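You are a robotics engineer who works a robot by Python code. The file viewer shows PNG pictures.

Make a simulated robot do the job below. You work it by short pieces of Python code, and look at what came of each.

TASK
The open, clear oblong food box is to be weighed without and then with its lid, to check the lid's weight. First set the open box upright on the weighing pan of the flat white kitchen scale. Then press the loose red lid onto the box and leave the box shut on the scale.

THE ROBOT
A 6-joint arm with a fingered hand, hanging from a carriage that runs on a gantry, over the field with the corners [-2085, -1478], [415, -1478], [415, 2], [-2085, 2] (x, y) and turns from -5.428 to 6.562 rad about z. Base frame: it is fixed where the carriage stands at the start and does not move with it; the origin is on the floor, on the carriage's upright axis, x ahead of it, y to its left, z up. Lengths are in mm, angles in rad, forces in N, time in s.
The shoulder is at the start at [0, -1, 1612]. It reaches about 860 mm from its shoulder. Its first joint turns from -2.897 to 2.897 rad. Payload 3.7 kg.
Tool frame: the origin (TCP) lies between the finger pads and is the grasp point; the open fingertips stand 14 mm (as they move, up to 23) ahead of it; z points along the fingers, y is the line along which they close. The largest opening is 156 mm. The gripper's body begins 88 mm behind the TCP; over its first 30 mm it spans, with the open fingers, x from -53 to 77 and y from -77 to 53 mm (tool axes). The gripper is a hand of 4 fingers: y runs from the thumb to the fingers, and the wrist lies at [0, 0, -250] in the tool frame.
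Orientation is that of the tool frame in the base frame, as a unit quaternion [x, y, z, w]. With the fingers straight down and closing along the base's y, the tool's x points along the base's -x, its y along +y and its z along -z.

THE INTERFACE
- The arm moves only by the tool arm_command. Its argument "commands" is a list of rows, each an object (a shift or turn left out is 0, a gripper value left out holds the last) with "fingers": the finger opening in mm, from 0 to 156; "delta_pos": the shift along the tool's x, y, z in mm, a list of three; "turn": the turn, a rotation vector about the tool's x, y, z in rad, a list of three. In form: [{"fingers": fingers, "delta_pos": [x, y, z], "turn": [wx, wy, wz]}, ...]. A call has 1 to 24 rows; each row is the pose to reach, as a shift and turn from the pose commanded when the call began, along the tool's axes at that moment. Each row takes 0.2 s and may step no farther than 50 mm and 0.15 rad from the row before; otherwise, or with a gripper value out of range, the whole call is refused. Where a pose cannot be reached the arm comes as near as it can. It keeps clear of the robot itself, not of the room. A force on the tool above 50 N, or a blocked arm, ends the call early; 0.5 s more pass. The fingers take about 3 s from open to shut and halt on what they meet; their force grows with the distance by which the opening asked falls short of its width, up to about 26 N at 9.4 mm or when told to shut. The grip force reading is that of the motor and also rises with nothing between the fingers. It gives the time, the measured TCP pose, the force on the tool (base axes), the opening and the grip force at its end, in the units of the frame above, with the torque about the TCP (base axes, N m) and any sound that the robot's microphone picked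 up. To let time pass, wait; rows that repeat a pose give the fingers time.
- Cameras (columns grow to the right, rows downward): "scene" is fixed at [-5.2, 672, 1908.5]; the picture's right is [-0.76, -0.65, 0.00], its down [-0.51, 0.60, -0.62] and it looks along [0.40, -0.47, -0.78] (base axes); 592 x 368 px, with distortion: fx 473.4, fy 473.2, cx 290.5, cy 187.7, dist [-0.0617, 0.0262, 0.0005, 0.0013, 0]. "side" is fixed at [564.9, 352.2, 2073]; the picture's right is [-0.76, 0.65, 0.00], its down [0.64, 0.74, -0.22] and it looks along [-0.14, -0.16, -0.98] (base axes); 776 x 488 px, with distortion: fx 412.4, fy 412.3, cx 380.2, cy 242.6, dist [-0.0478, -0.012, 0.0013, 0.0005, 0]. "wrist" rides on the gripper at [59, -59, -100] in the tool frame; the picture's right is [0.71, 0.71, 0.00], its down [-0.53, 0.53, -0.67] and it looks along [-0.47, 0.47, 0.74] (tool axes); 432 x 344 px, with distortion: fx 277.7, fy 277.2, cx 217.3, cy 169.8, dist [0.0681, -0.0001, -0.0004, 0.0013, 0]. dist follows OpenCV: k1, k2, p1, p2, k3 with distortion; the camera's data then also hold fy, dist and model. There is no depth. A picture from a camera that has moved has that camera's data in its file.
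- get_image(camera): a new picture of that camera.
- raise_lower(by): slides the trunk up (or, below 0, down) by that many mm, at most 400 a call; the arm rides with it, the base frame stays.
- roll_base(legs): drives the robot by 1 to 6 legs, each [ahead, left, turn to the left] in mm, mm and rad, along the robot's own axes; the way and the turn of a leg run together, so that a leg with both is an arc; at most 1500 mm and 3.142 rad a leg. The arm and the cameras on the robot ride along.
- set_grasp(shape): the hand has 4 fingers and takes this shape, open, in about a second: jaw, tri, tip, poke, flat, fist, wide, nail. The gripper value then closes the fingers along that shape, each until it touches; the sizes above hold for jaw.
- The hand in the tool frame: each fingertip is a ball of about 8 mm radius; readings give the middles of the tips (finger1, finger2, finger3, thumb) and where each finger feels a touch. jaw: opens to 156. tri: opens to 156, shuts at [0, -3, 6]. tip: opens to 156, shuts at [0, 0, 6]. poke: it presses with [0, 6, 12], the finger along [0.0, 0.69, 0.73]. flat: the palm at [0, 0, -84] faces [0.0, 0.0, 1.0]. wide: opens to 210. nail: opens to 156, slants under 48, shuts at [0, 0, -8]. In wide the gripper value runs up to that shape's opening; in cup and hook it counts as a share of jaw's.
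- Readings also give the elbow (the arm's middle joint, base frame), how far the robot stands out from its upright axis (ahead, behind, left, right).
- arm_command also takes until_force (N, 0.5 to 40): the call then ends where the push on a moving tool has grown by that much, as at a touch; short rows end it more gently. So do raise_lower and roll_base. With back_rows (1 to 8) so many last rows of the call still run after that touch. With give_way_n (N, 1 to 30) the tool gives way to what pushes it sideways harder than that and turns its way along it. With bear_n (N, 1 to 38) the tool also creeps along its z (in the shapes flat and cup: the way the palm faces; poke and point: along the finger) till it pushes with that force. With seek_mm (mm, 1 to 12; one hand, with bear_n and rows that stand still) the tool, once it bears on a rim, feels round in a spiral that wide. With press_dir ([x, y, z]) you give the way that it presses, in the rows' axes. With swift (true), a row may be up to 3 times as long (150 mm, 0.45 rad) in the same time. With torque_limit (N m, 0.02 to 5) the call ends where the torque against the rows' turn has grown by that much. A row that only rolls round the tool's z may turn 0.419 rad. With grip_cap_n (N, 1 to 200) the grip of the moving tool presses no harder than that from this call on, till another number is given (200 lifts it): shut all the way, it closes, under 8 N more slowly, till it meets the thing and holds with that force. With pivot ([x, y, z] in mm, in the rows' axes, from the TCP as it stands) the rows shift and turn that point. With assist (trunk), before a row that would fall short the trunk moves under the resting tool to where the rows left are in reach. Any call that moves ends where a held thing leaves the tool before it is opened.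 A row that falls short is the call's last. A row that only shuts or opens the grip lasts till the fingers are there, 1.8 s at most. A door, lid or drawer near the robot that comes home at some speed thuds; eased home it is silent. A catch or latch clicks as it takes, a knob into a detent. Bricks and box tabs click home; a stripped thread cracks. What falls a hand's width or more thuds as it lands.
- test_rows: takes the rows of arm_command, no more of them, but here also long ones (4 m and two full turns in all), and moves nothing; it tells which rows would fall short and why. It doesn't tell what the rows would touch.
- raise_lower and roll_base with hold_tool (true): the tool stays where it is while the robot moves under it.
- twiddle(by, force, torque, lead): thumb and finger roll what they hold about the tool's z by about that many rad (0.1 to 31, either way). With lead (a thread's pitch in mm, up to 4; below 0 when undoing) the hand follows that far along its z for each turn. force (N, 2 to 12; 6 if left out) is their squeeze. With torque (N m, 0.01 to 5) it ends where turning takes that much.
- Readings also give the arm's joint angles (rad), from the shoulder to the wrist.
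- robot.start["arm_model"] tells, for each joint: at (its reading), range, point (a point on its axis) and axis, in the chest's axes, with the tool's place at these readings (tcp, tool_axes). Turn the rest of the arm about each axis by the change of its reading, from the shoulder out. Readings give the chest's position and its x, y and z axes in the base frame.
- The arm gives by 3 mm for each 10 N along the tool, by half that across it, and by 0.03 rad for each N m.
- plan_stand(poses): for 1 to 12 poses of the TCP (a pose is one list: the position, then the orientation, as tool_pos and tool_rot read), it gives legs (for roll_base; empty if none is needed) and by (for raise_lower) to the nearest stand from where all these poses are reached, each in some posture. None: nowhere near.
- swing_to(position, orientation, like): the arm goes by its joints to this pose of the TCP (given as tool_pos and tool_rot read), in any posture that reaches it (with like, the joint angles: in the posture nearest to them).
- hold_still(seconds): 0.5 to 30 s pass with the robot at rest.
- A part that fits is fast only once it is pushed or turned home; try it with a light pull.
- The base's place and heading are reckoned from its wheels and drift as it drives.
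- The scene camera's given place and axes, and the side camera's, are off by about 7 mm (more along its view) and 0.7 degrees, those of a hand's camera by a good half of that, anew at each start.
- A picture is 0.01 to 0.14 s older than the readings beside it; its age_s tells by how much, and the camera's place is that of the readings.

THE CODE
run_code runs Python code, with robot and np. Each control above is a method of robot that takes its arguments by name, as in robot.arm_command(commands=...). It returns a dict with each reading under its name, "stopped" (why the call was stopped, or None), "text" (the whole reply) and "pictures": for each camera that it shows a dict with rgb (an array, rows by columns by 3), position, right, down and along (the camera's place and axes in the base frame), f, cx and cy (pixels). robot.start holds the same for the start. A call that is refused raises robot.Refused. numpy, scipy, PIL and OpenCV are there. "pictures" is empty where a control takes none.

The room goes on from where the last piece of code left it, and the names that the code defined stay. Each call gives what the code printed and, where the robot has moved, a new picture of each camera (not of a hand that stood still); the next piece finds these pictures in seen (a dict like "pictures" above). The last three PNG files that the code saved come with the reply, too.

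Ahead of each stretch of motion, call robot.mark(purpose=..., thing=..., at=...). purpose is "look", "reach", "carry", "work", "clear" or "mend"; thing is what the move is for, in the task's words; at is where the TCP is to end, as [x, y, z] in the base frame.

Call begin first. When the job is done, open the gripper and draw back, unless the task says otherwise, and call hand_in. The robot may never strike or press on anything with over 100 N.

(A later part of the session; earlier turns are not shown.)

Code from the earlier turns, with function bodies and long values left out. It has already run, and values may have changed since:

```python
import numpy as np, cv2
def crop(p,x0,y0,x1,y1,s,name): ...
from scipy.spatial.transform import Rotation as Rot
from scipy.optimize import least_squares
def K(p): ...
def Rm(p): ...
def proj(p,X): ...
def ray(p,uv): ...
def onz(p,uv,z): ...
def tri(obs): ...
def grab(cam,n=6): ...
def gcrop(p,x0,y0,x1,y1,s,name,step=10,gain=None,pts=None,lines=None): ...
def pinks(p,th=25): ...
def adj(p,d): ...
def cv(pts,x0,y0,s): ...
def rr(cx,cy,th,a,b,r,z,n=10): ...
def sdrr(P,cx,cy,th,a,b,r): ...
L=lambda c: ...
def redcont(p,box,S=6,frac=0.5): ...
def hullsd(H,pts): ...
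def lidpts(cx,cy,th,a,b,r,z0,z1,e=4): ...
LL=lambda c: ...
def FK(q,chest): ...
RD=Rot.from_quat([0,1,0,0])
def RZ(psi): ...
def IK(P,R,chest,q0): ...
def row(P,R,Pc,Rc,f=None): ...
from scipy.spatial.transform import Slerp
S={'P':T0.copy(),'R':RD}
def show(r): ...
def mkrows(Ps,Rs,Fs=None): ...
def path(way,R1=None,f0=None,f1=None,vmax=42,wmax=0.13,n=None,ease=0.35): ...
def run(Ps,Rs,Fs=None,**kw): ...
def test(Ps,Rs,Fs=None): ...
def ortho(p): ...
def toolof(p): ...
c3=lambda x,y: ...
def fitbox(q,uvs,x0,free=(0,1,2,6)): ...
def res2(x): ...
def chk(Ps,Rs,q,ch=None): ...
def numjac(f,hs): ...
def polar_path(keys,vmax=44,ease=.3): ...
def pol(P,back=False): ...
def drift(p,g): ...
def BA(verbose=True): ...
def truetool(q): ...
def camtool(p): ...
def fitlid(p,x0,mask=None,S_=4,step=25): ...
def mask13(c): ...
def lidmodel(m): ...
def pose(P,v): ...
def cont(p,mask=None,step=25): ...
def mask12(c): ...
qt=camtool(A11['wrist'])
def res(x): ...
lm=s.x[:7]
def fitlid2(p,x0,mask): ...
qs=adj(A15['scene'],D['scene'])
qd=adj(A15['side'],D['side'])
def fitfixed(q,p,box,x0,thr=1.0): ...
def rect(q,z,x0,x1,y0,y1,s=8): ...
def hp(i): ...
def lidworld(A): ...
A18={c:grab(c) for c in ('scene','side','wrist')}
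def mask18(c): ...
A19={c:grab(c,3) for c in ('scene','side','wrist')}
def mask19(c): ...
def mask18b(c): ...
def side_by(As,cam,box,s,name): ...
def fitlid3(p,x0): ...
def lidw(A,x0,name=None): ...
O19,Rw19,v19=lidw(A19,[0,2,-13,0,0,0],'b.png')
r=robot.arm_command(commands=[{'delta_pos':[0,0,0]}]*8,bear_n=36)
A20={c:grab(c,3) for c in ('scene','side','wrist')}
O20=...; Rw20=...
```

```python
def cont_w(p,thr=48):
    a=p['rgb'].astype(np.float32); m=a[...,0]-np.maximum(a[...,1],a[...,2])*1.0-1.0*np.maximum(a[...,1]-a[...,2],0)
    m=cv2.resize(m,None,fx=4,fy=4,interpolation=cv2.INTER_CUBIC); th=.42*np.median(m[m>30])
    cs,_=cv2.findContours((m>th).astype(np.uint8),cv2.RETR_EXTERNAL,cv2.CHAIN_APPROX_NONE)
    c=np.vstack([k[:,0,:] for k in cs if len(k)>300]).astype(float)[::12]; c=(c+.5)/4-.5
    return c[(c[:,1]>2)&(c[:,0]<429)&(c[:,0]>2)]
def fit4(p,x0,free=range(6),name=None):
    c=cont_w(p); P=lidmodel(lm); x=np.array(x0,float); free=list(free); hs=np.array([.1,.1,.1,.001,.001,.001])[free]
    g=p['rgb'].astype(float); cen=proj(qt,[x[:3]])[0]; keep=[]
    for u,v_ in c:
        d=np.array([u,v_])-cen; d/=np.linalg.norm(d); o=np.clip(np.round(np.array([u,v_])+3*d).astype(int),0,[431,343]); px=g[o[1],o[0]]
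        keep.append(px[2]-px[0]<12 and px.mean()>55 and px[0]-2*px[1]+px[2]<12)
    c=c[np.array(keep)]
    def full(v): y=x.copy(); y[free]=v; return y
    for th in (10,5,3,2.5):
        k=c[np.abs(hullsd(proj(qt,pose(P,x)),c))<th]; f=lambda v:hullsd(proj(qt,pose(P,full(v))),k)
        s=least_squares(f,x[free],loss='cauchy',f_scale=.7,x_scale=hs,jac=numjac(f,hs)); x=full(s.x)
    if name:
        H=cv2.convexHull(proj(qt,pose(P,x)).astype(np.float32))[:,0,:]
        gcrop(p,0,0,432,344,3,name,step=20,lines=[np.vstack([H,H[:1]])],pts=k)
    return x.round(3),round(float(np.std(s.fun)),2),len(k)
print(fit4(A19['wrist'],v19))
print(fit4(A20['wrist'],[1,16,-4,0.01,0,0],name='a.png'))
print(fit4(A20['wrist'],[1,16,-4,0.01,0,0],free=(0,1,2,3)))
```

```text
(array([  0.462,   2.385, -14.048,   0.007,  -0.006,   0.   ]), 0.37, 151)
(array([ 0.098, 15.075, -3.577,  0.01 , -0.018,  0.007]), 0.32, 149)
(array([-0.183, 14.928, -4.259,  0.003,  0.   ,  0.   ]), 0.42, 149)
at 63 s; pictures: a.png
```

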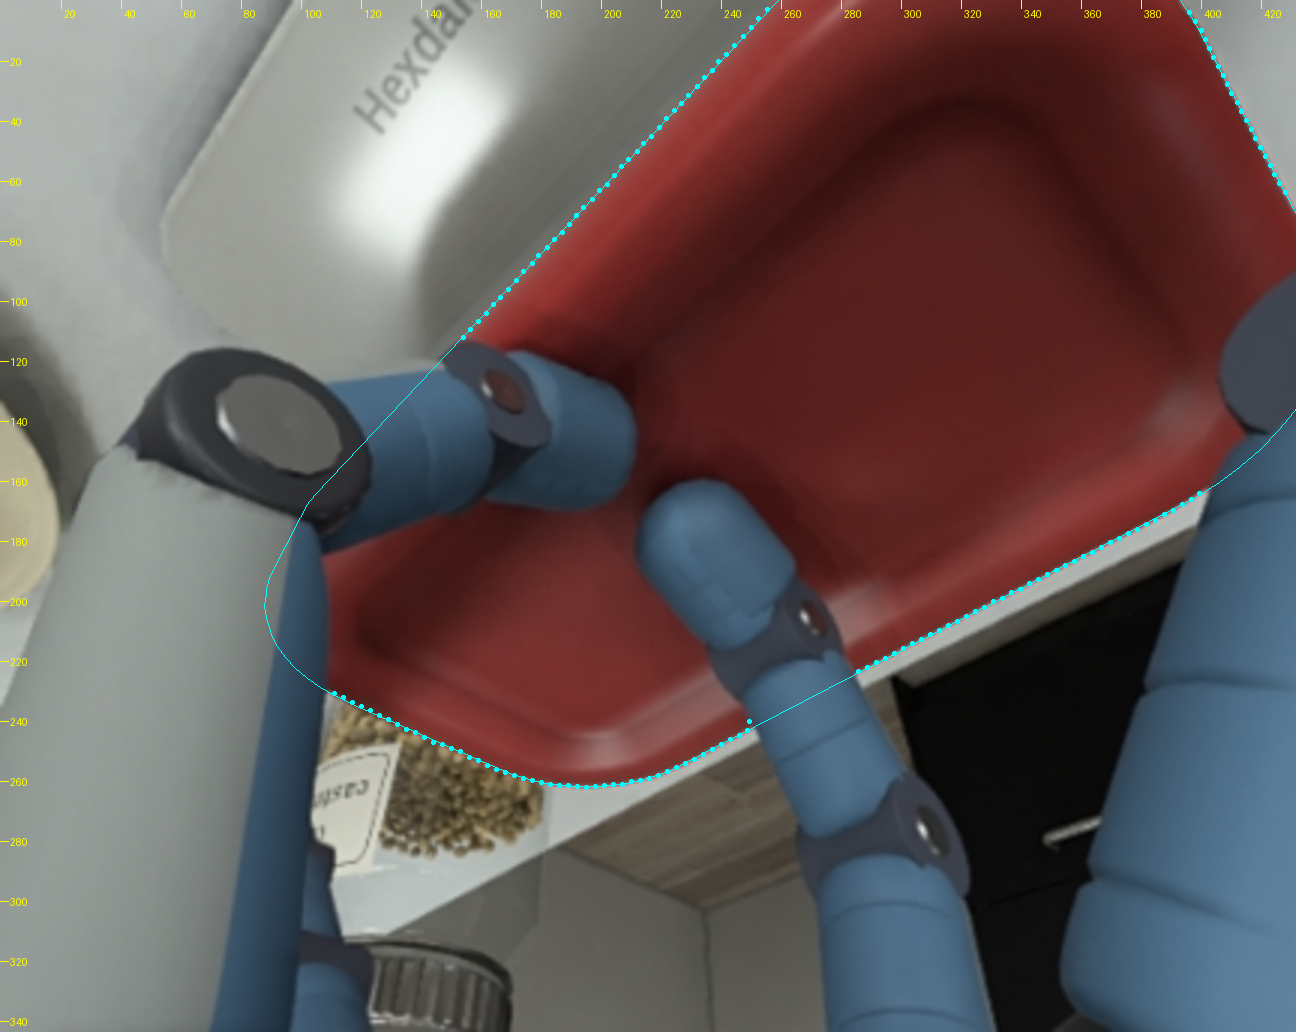

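```python
S['P']=np.array([565.5,568.3,999.5]); S['R']=RZ(0.002)
brg=np.arctan2(586.5,162); axp=np.array([np.sin(brg),-np.cos(brg),0])
Rp=Rot.from_rotvec(0.055*axp)*RZ(0.012); print(Rp.apply([0,0,1]))
sl=Slerp([0,1],Rot.concatenate([S['R'],Rp]))
P0_=S['P'].copy()
Ps=[P0_+[0,0,8],P0_+[0,0,18],P0_+[0,0,27],P0_+[.5,3,31],P0_+[1,8,31],P0_+[1.5,13,31],P0_+[2,16,30],P0_+[2,17,29]]
Rs=[sl(0),sl(0),sl(0),sl(.2),sl(.5),sl(.8),sl(.95),sl(1)]
Fs=[32,32,32,60,90,118,118,118]
tr=robot.test_rows(commands=mkrows(Ps+[np.array([567.5,585.5,1001])],Rs+[Rp],Fs+[118]))['text']; print(tr)
assert 'every row' in tr
robot.mark(purpose='reach',thing='the red lid',at=[567.5,585.5,1001])
r=run(Ps,Rs,Fs)
A21={c:grab(c,4) for c in ('scene','side','wrist')}
t21,R21=toolof(A21['wrist'])
Rr=R21*RD.inv(); g=Rr.inv().apply(np.array([568,586,1005])-t21); gr=Rr.inv().as_rotvec()
v21,sd,n=fit4(A21['wrist'],np.r_[g,gr[2]+.01,gr[0],gr[1]],name='a.png'); print(v21,sd,n,t21.round(1))
O21=t21+Rr.apply(v21[:3]); print('lid',O21.round(1),(Rr*Rot.from_rotvec([v21[4],v21[5],v21[3]])).as_rotvec().round(4))
gcrop(A21['scene'],55,255,170,355,10,'b.png')
```

```text
[ 0.01463609  0.05298807 -0.99848788]
every row is in reach
fingertips at the last pose, as now bent (base frame): [[457.0, 583.0, 999.0], [567.0, 594.0, 996.0], [680.0, 586.0, 1005.0], [568.0, 571.0, 993.0]]
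time: 65.0
tool_pos: [568.0, 583.5, 1020.6]
tool_rot: [-0.005, 1.0, 0.027, 0.008]
wrist_force: [0.2, -0.5, -0.5]
wrist_torque: [0.0, -0.01, -0.02]
opening: 88.5
grasp_force: 0.0
shape: tip
fingertips: [[110.3, 0.0, -6.8], [0.0, 52.3, 7.6], [-112.9, -0.3, -9.0], [0.3, -52.8, 6.0]]
joint angles: [-1.286, 1.22, 0.0, 0.686, -0.003, -1.848, -0.279]
elbow: [492.3, 318.2, 1217.0]
joints allow a turn about the tool's z of: [3.316, -2.618]
trunk travel left (down, up): [-367.0, 312.0]
robot x, y, heading: [403.5, -4.8, 0.013]
stands out: [294.0, 94.0, 662.0, 94.0]
chest position: [404.1, -1.5, 1300.7]
chest axes: [[0.9999, 0.0121, 0.0], [-0.0121, 0.9999, 0.0], [0.0, 0.0, 1.0]]
[ -1.801  -8.457 -24.724  -0.027  -0.06    0.014] 0.22 158 [ 568.7  584.2 1021.2]
lid [567.4 577.1 996.1] [-0.0044 -0.0022 -0.0165]
at 65 s; pictures: scene, wrist, side, a.png, b.png
```

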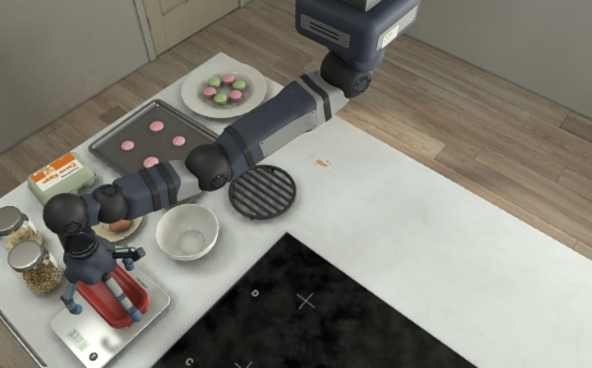

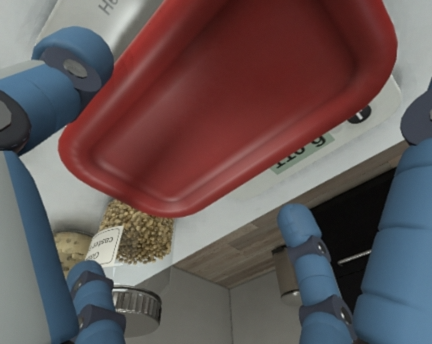

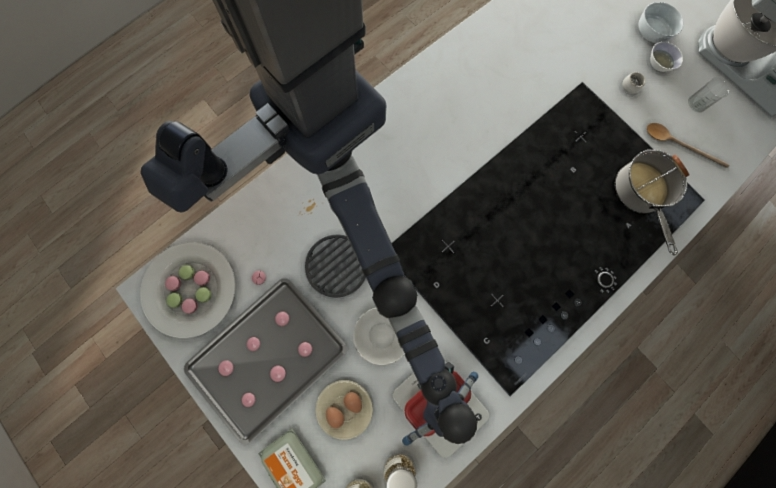

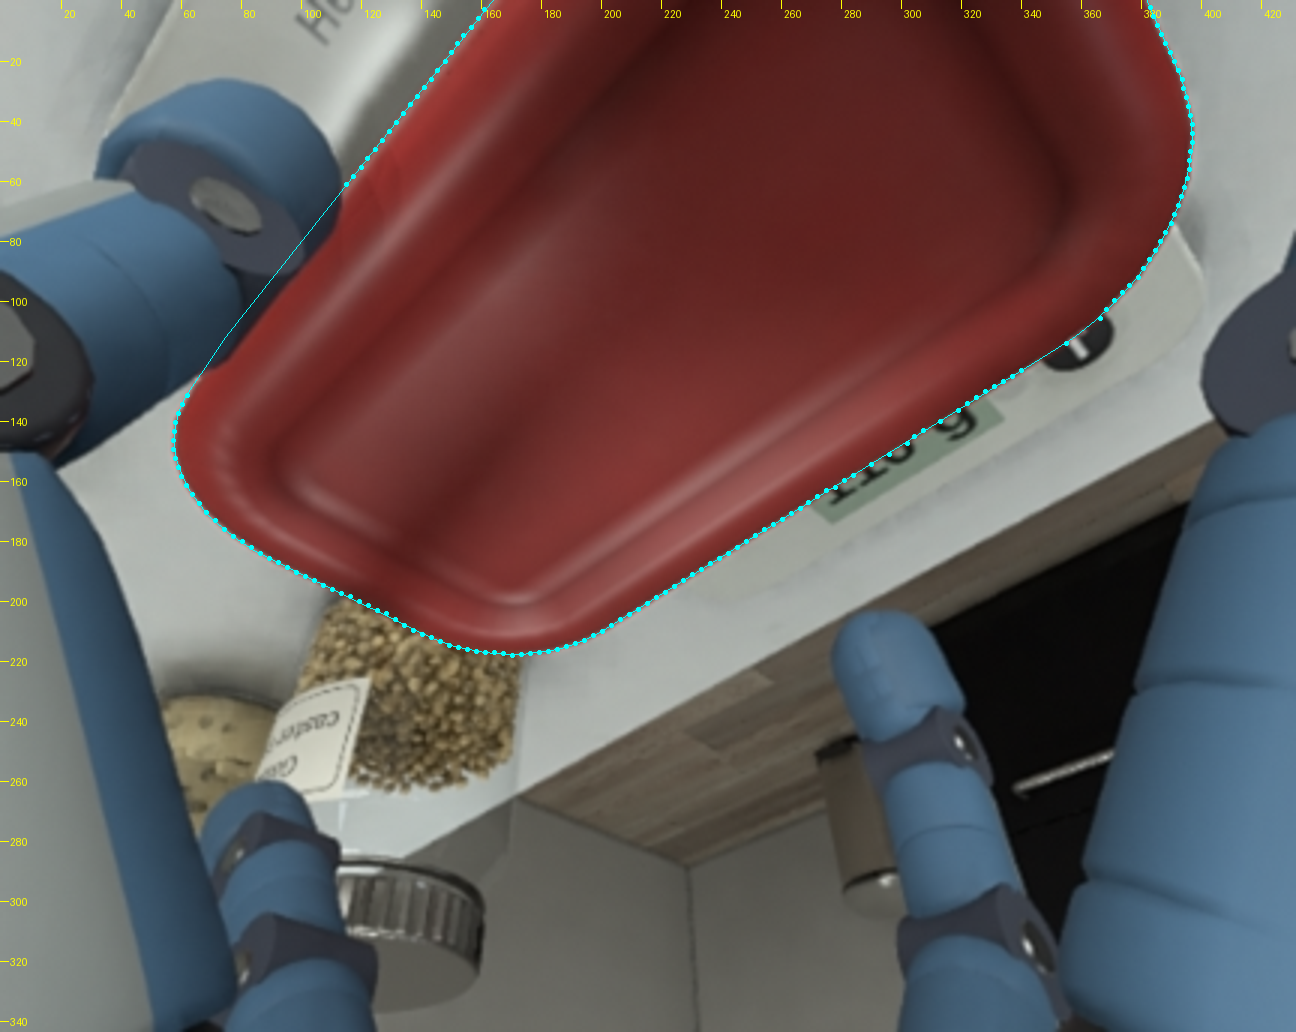

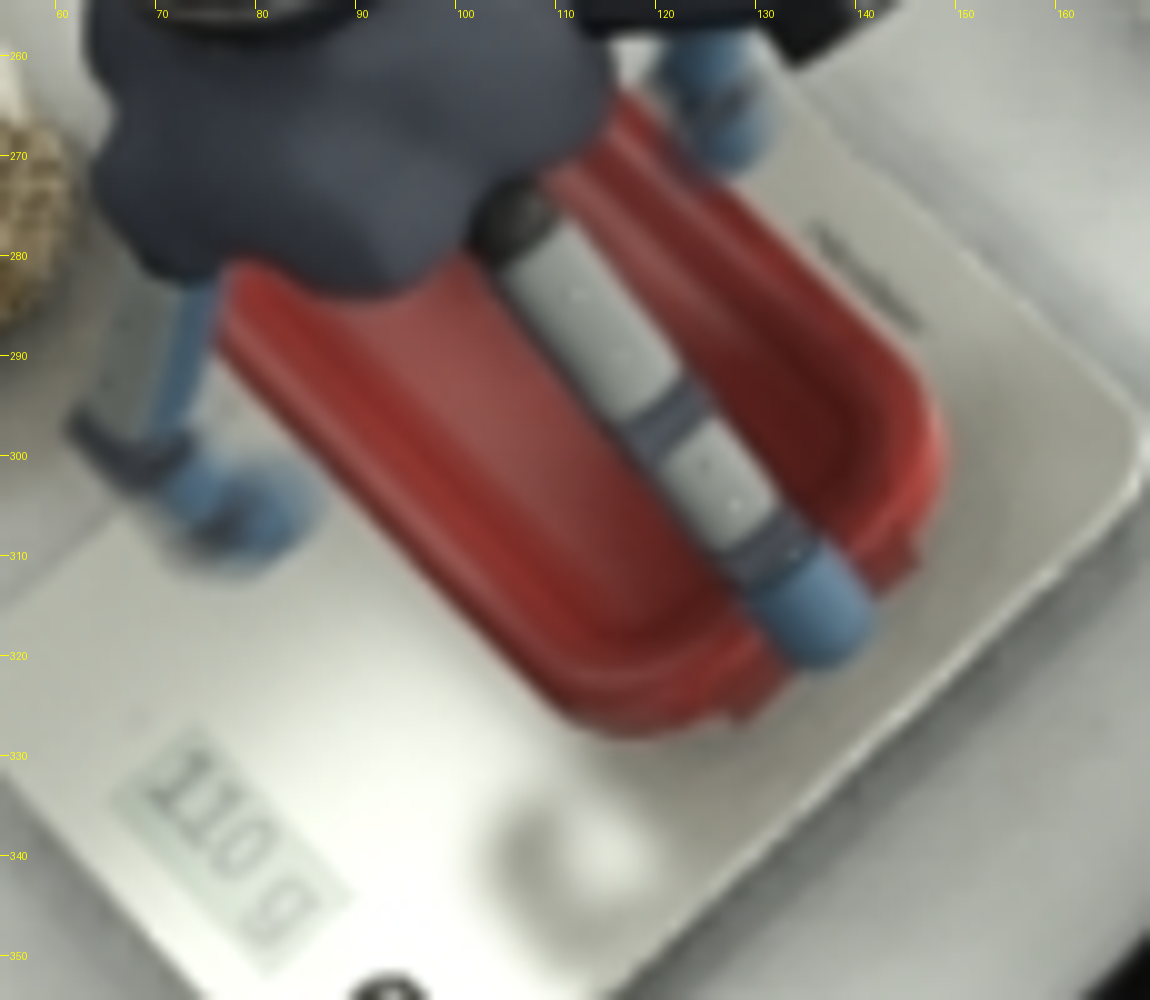

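```python
S['P']=np.array([568.3,583.9,1020.9]); S['R']=Rp
Rq=Rot.from_rotvec(0.02*axp)*RZ(-0.015)
Pg=np.array([567.2,577.0,994.5])
sl=Slerp([0,1],Rot.concatenate([S['R'],Rq]))
Ps=[np.array([567.7,580,1017]),np.array([567.2,577.2,1009]),np.array([567.2,577,1000]),Pg]
Rs=[sl(.4),sl(.8),sl(1),sl(1)]
tr=robot.test_rows(commands=mkrows(Ps+[Pg-[0,0,16]],Rs+[Rq],[118]*5))['text']; print(tr)
assert 'every row' in tr
r=run(Ps+[Pg,Pg],Rs+[Rq,Rq],[118,118,118,116,80,80],grip_cap_n=22)
A22={c:grab(c,3) for c in ('scene','side','wrist')}
def lidnow(A,guess,name=None):
    t,R=toolof(A['wrist']); Rr=R*RD.inv(); g=Rr.inv().apply(np.array(guess)-t); gr=Rr.inv().as_rotvec()
    v,sd,n=fit4(A['wrist'],np.r_[g,gr[2]-.015,gr[0],gr[1]],name=name); O=t+Rr.apply(v[:3])
    print('in hand',v,sd,n,'tool',t.round(1),'\n lid',O.round(1),(Rr*Rot.from_rotvec([v[4],v[5],v[3]])).as_rotvec().round(4)); return O
O22=lidnow(A22,O21,'a.png')
gcrop(A22['scene'],55,255,170,355,10,'b.png')
```

```text
every row is in reach
fingertips at the last pose, as now bent (base frame): [[457.0, 579.0, 985.0], [567.0, 644.0, 973.0], [679.0, 576.0, 988.0], [566.0, 512.0, 970.0]]
time: 68.3
tool_pos: [565.9, 577.3, 993.9]
tool_rot: [0.004, 1.0, 0.012, 0.003]
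wrist_force: [0.1, -0.1, 0.1]
mean force: [-0.05, 0.29, 0.06]
wrist_torque: [0.0, 0.02, 0.01]
opening: 90.4
grasp_force: 22.2
shape: tip
fingertips: [[95.7, 0.0, 2.1], [0.3, 49.7, 5.6], [-97.8, -0.6, 0.4], [0.3, -56.8, 6.4]]
touch: [-, [0.5, 45.8, 5.4], -, [0.0, -52.2, 6.2]]
joint angles: [-1.286, 1.196, 0.0, 0.639, -0.005, -1.81, -0.26]
elbow: [492.0, 316.8, 1210.3]
joints allow a turn about the tool's z of: [3.316, -2.793]
trunk travel left (down, up): [-367.0, 312.0]
robot x, y, heading: [403.5, -4.8, 0.013]
stands out: [290.0, 94.0, 657.0, 94.0]
chest position: [404.0, -1.5, 1300.7]
chest axes: [[0.9999, 0.0121, 0.0], [-0.0121, 0.9999, 0.0], [0.0, 0.0, 1.0]]
in hand [ 0.288 -3.5    2.43  -0.008 -0.016  0.004] 0.3 159 tool [567.2 577.  994.7] 
 lid [567.5 573.4 997.1] [ 0.0071 -0.0045 -0.016 ]
at 68 s; pictures: scene, wrist, side, a.png, b.png
```

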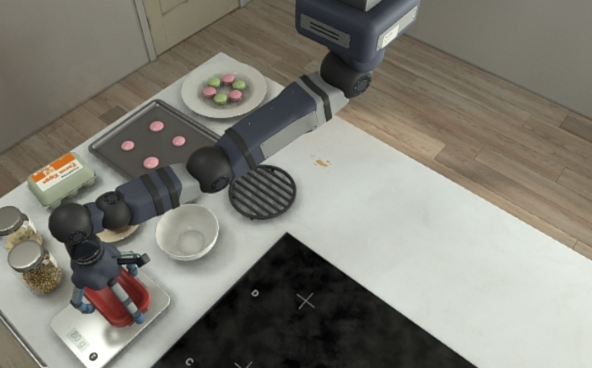

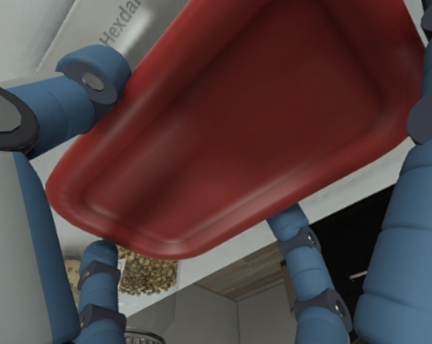

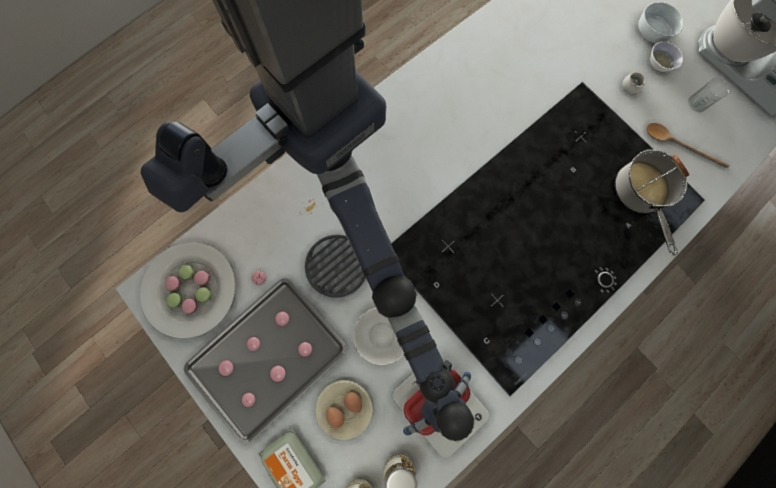

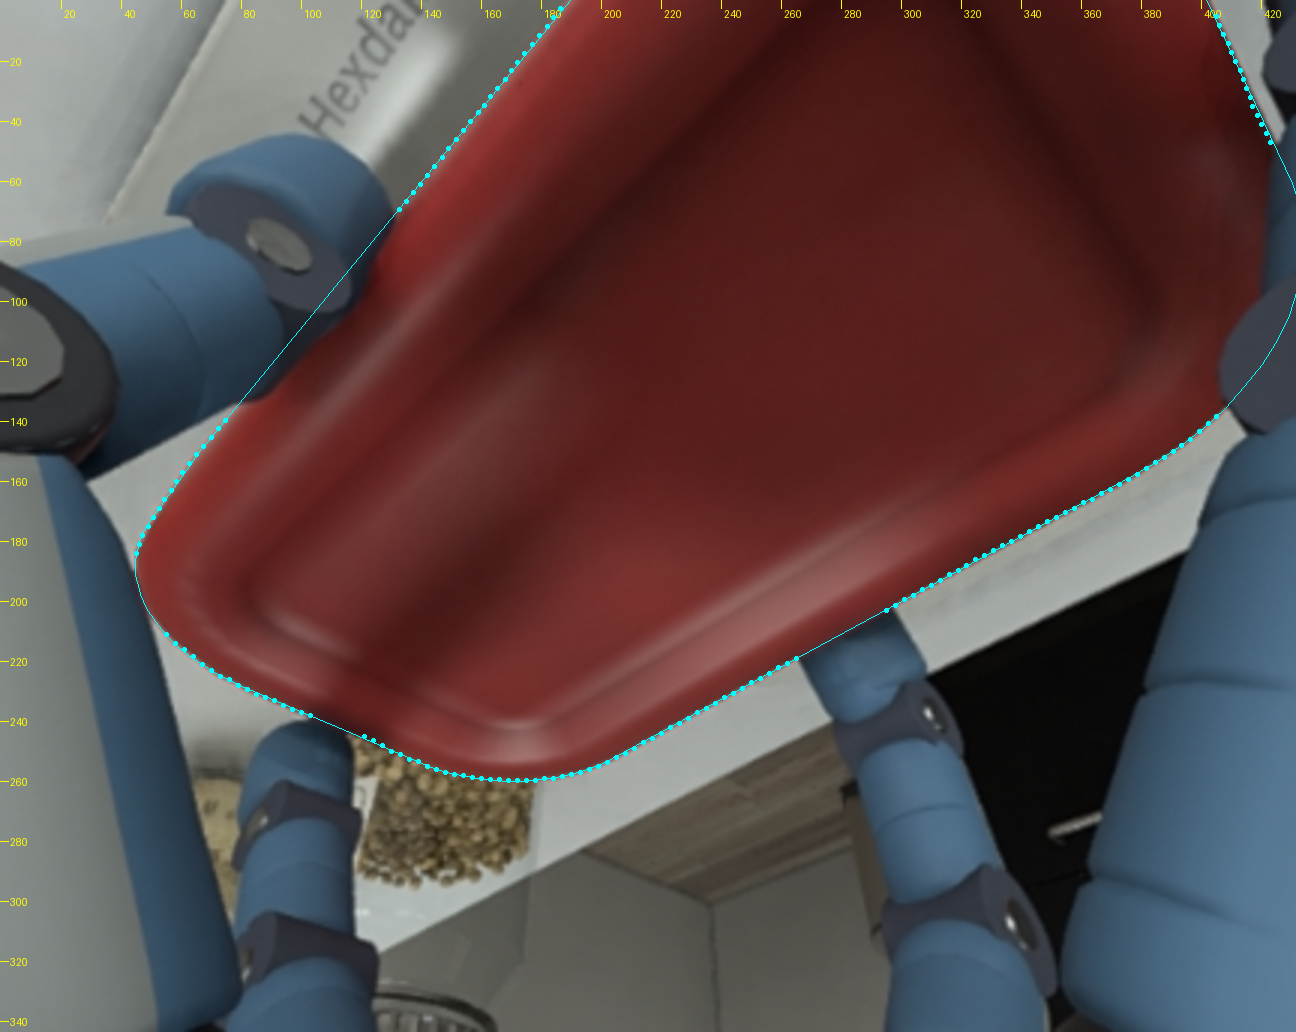

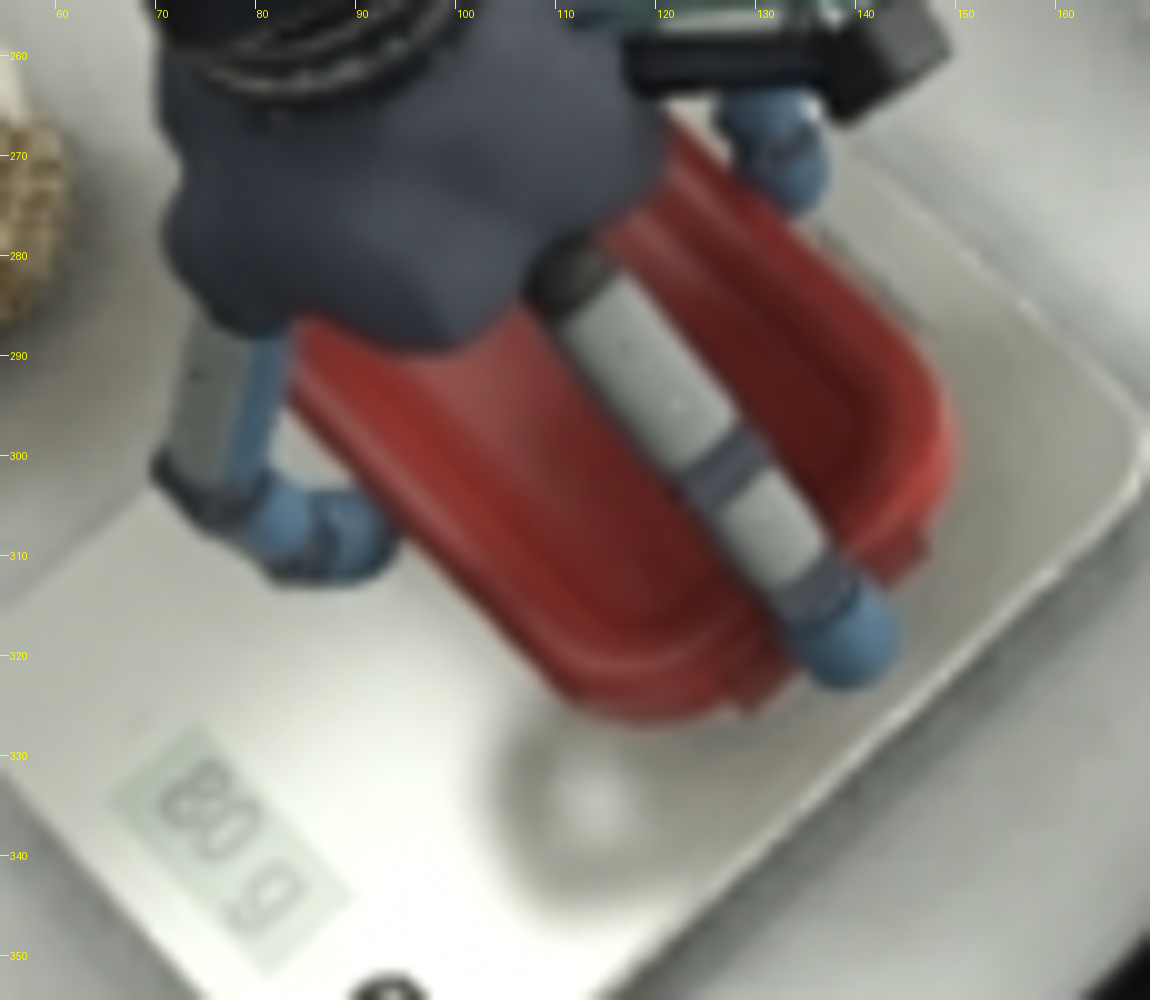

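```python
robot.mark(purpose='work',thing='the red lid',at=[567.2,577,988])
dz=np.arange(1.5,21,1.5)
Ps=[S['P']+[0,0,-d] for d in dz]
r=run(Ps,[S['R']]*len(Ps),until_force=28)
A23={c:grab(c,3) for c in ('scene','side','wrist')}
O23=lidnow(A23,O22-[0,0,3],'a.png')
gcrop(A23['scene'],55,255,170,355,10,'b.png')
```

```text
time: 71.6
tool_pos: [566.4, 578.8, 991.7]
tool_rot: [0.004, 1.0, 0.008, 0.003]
wrist_force: [0.0, -0.5, 5.1]
wrist_torque: [-0.11, 0.04, -0.01]
opening: 90.2
grasp_force: 21.9
shape: tip
fingertips: [[94.3, 0.5, 3.4], [0.3, 49.7, 5.6], [-94.4, -0.4, 3.0], [0.3, -56.8, 6.4]]
touch: [[84.1, -0.2, -5.3], [0.4, 45.4, 4.1], [-83.7, -0.5, -4.3], [-0.2, -52.8, 5.9]]
joint angles: [-1.286, 1.215, 0.0, 0.586, -0.003, -1.782, -0.258]
elbow: [492.8, 317.5, 1215.4]
joints allow a turn about the tool's z of: [3.316, -2.793]
trunk travel left (down, up): [-367.0, 312.0]
robot x, y, heading: [403.6, -4.8, 0.013]
stands out: [290.0, 94.0, 658.0, 94.0]
chest position: [404.1, -1.4, 1300.4]
chest axes: [[0.9999, 0.0121, 0.0], [-0.0121, 0.9999, 0.0001], [0.0, -0.0001, 1.0]]
heard: snap
stopped in row 13: the force on the tool changed by as much as was asked; the commanded pose now lies on the row's line, as far along as the tool got
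in hand [ 1.043 -4.115  3.081 -0.009 -0.016  0.007] 0.27 135 tool [566.8 577.9 992.5] 
 lid [567.7 573.7 995.5] [ 0.0028 -0.0002 -0.0176]
at 72 s; pictures: scene, wrist, side, a.png, b.png
```

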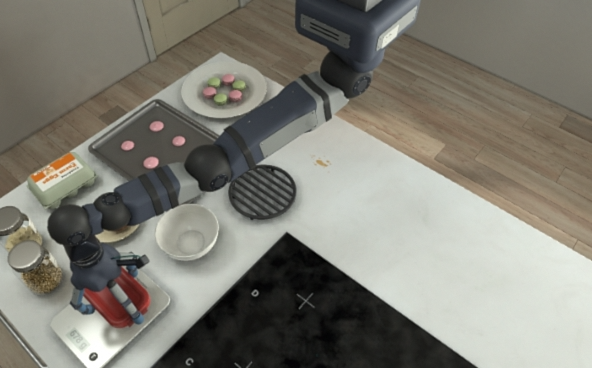

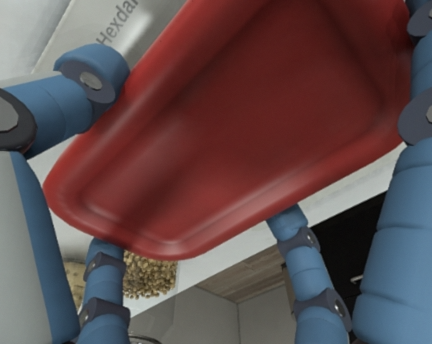

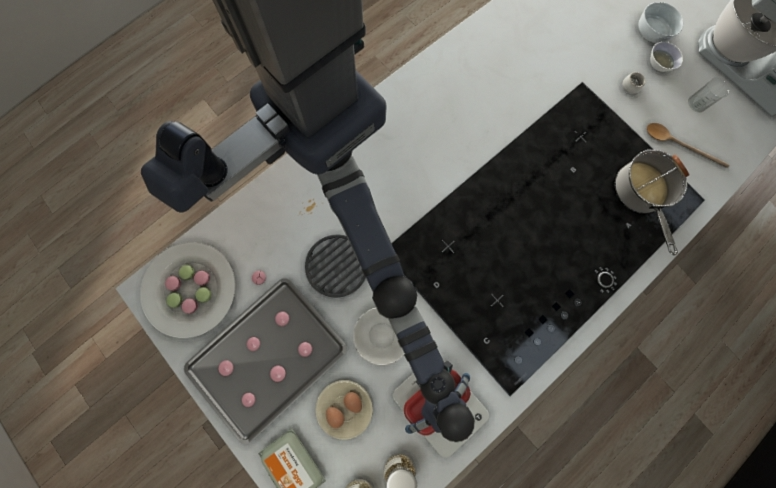

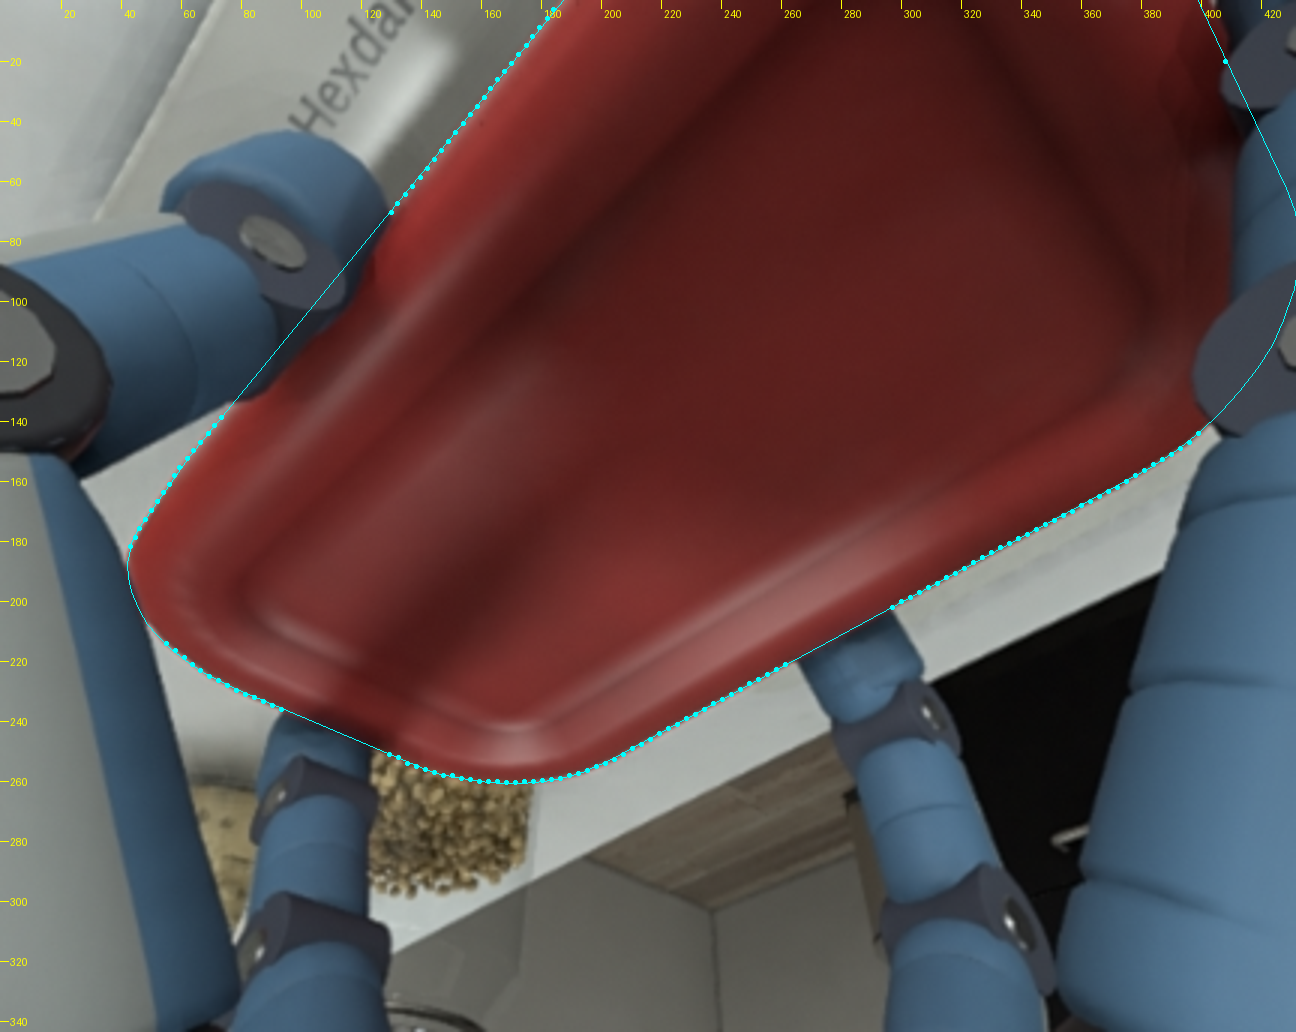

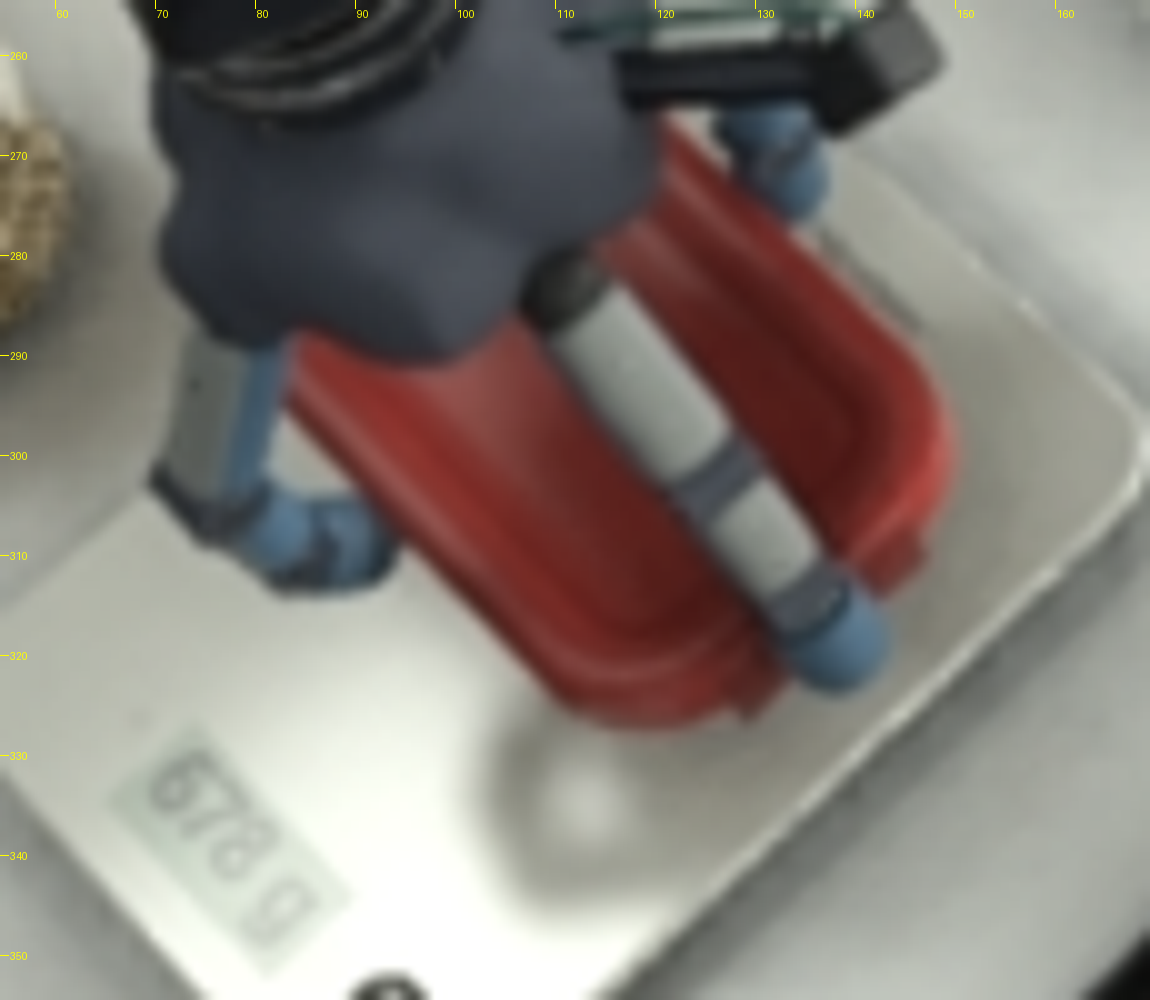

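```python
Pd=S['P'].copy()
Ps=[Pd+[0,0,2.5],Pd+[0,0,5],Pd+[0,0,6.5]]
r=run(Ps,[S['R']]*3)
A24={c:grab(c,3) for c in ('scene','side','wrist')}
O24=lidnow(A24,O23+[0,0,3])
gcrop(A24['scene'],55,255,170,355,10,'b.png')
```

```text
time: 72.5
tool_pos: [565.0, 577.3, 995.5]
tool_rot: [0.005, 1.0, 0.011, 0.003]
wrist_force: [-0.3, 0.2, -0.1]
wrist_torque: [-0.01, 0.0, 0.0]
opening: 90.2
grasp_force: 22.0
shape: tip
fingertips: [[94.3, 0.5, 3.4], [-1.5, 51.0, 6.3], [-94.4, -0.4, 3.0], [0.3, -56.8, 6.4]]
touch: [[84.9, -0.5, -5.1], [-0.6, 45.7, 5.3], [-84.3, -0.2, -4.4], [-0.1, -52.6, 5.7]]
joint angles: [-1.286, 1.208, 0.0, 0.618, -0.005, -1.805, -0.258]
elbow: [492.7, 316.2, 1213.3]
joints allow a turn about the tool's z of: [3.316, -2.793]
trunk travel left (down, up): [-367.0, 312.0]
robot x, y, heading: [403.5, -4.8, 0.013]
stands out: [290.0, 94.0, 657.0, 94.0]
chest position: [404.0, -1.6, 1300.6]
chest axes: [[0.9999, 0.0121, 0.0], [-0.0121, 0.9999, -0.0001], [0.0, 0.0001, 1.0]]
in hand [ 1.066 -3.894  2.499 -0.01  -0.014  0.004] 0.27 137 tool [566.9 577.6 996.6] 
 lid [567.9 573.7 999. ] [ 0.0073 -0.0023 -0.0189]
at 73 s; pictures: scene, wrist, side, b.png
```

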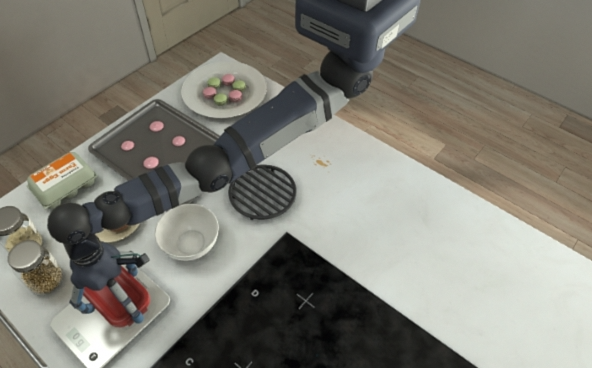

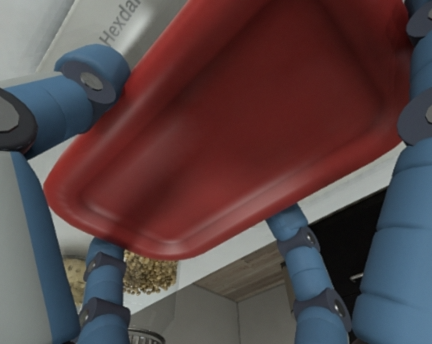

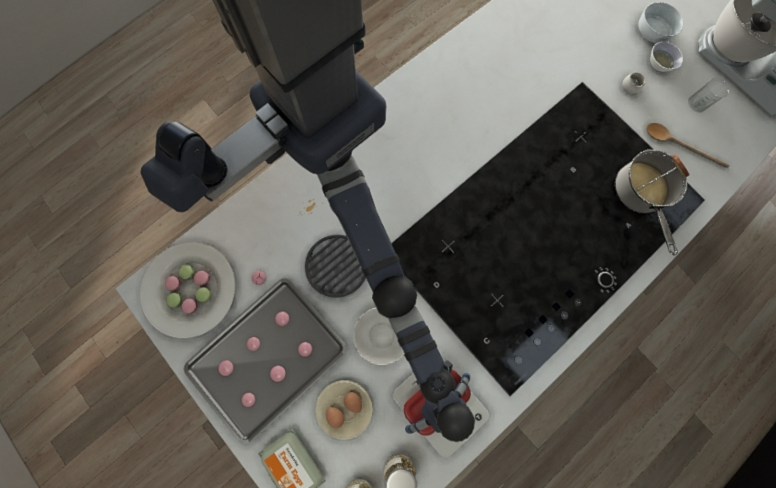

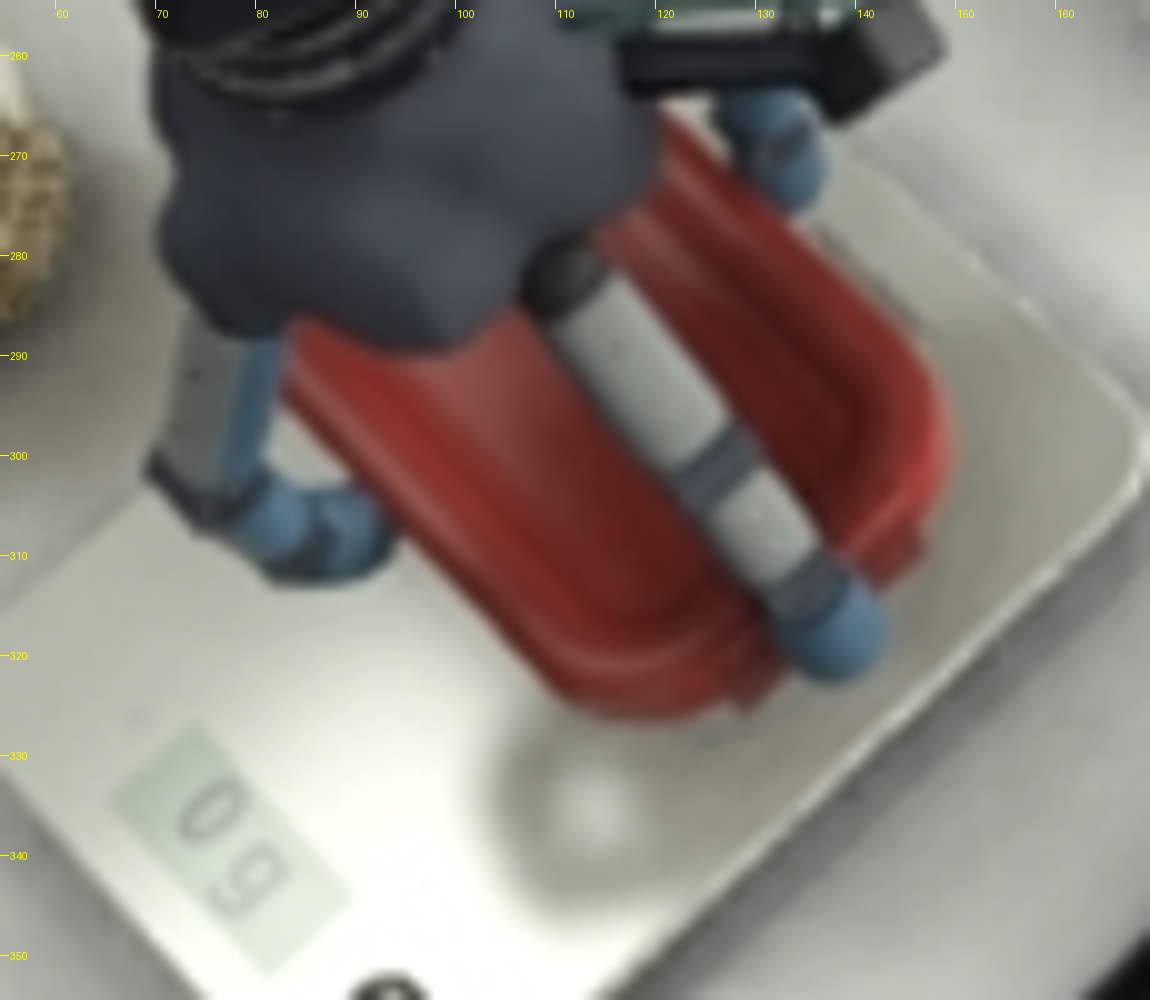

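```python
robot.mark(purpose='carry',thing='the shut food box',at=[566.5,577.5,992])
P=S['P'].copy()
r=run([P-[0,0,2],P-[0,0,3.5],P-[0,0,4.2]],[S['R']]*3)
assert r['stopped'] is None
robot.mark(purpose='clear',thing='the shut food box',at=[566.5,577.5,1172])
r=robot.arm_command(commands=[{'fingers':130},{'fingers':130}]); show(r)
assert r['opening']>115 and not any(t is not None for t in (r.get('touch') or []))
r=robot.raise_lower(by=180); show(r)
A25={c:grab(c,4) for c in ('scene','side','wrist')}
gcrop(A25['scene'],45,240,180,368,8,'a.png')
gcrop(A25['wrist'],80,0,380,170,4,'b.png',step=20)
```

```text
time: 73.5
tool_pos: [566.1, 578.6, 991.7]
tool_rot: [0.004, 1.0, 0.009, 0.002]
wrist_force: [0.8, 0.3, 1.0]
wrist_torque: [-0.08, 0.05, 0.01]
opening: 90.2
grasp_force: 21.8
shape: tip
fingertips: [[94.3, 0.5, 3.4], [-1.5, 51.0, 6.3], [-94.4, -0.4, 3.0], [0.3, -56.8, 6.4]]
touch: [[84.7, 0.4, -5.5], [-1.3, 45.1, 6.5], [-84.5, -0.3, -3.6], [-0.2, -52.4, 6.9]]
joint angles: [-1.288, 1.211, 0.0, 0.595, -0.003, -1.785, -0.258]
elbow: [495.4, 317.9, 1214.4]
joints allow a turn about the tool's z of: [3.316, -2.793]
trunk travel left (down, up): [-367.0, 312.0]
robot x, y, heading: [403.6, -4.8, 0.013]
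stands out: [290.0, 94.0, 658.0, 94.0]
chest position: [404.1, -1.4, 1300.7]
chest axes: [[0.9999, 0.0121, 0.0001], [-0.0121, 0.9999, 0.0001], [-0.0001, -0.0001, 1.0]]
time: 75.7
tool_pos: [564.5, 578.9, 989.6]
tool_rot: [0.004, 1.0, 0.01, 0.003]
wrist_force: [0.2, 0.2, 0.3]
mean force: [0.2, 0.04, 0.57]
wrist_torque: [0.01, -0.02, -0.02]
opening: 128.8
grasp_force: 0.0
shape: tip
fingertips: [[114.8, -0.2, -11.3], [0.9, 71.9, 5.7], [-114.6, 0.1, -11.2], [0.2, -72.7, 6.4]]
joint angles: [-1.288, 1.208, 0.0, 0.599, -0.007, -1.785, -0.257]
elbow: [492.9, 317.7, 1212.5]
joints allow a turn about the tool's z of: [3.316, -2.793]
trunk travel left (down, up): [-367.0, 312.0]
robot x, y, heading: [403.5, -4.8, 0.013]
stands out: [293.0, 94.0, 665.0, 94.0]
chest position: [404.0, -1.5, 1300.7]
chest axes: [[0.9999, 0.0121, 0.0], [-0.0121, 0.9999, 0.0], [0.0, 0.0, 1.0]]
time: 78.9
tool_pos: [566.9, 577.8, 1170.0]
tool_rot: [0.004, 1.0, 0.01, 0.003]
wrist_force: [1.0, -0.3, 0.2]
wrist_torque: [-0.01, -0.02, 0.01]
opening: 128.8
grasp_force: 0.0
shape: tip
fingertips: [[114.8, -0.2, -11.3], [0.9, 71.9, 5.7], [-114.6, 0.1, -11.2], [0.2, -72.7, 6.4]]
joint angles: [-1.286, 1.21, 0.0, 0.6, -0.005, -1.789, -0.257]
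elbow: [493.1, 316.1, 1391.6]
trunk travel left (down, up): [-547.0, 132.0]
robot x, y, heading: [403.5, -4.8, 0.013]
stands out: [294.0, 94.0, 665.0, 94.0]
chest position: [404.9, -1.1, 1478.9]
chest axes: [[0.9999, 0.0121, 0.0], [-0.0121, 0.9999, 0.0], [0.0, 0.0, 1.0]]
at 79 s; pictures: scene, wrist, side, a.png, b.png
```

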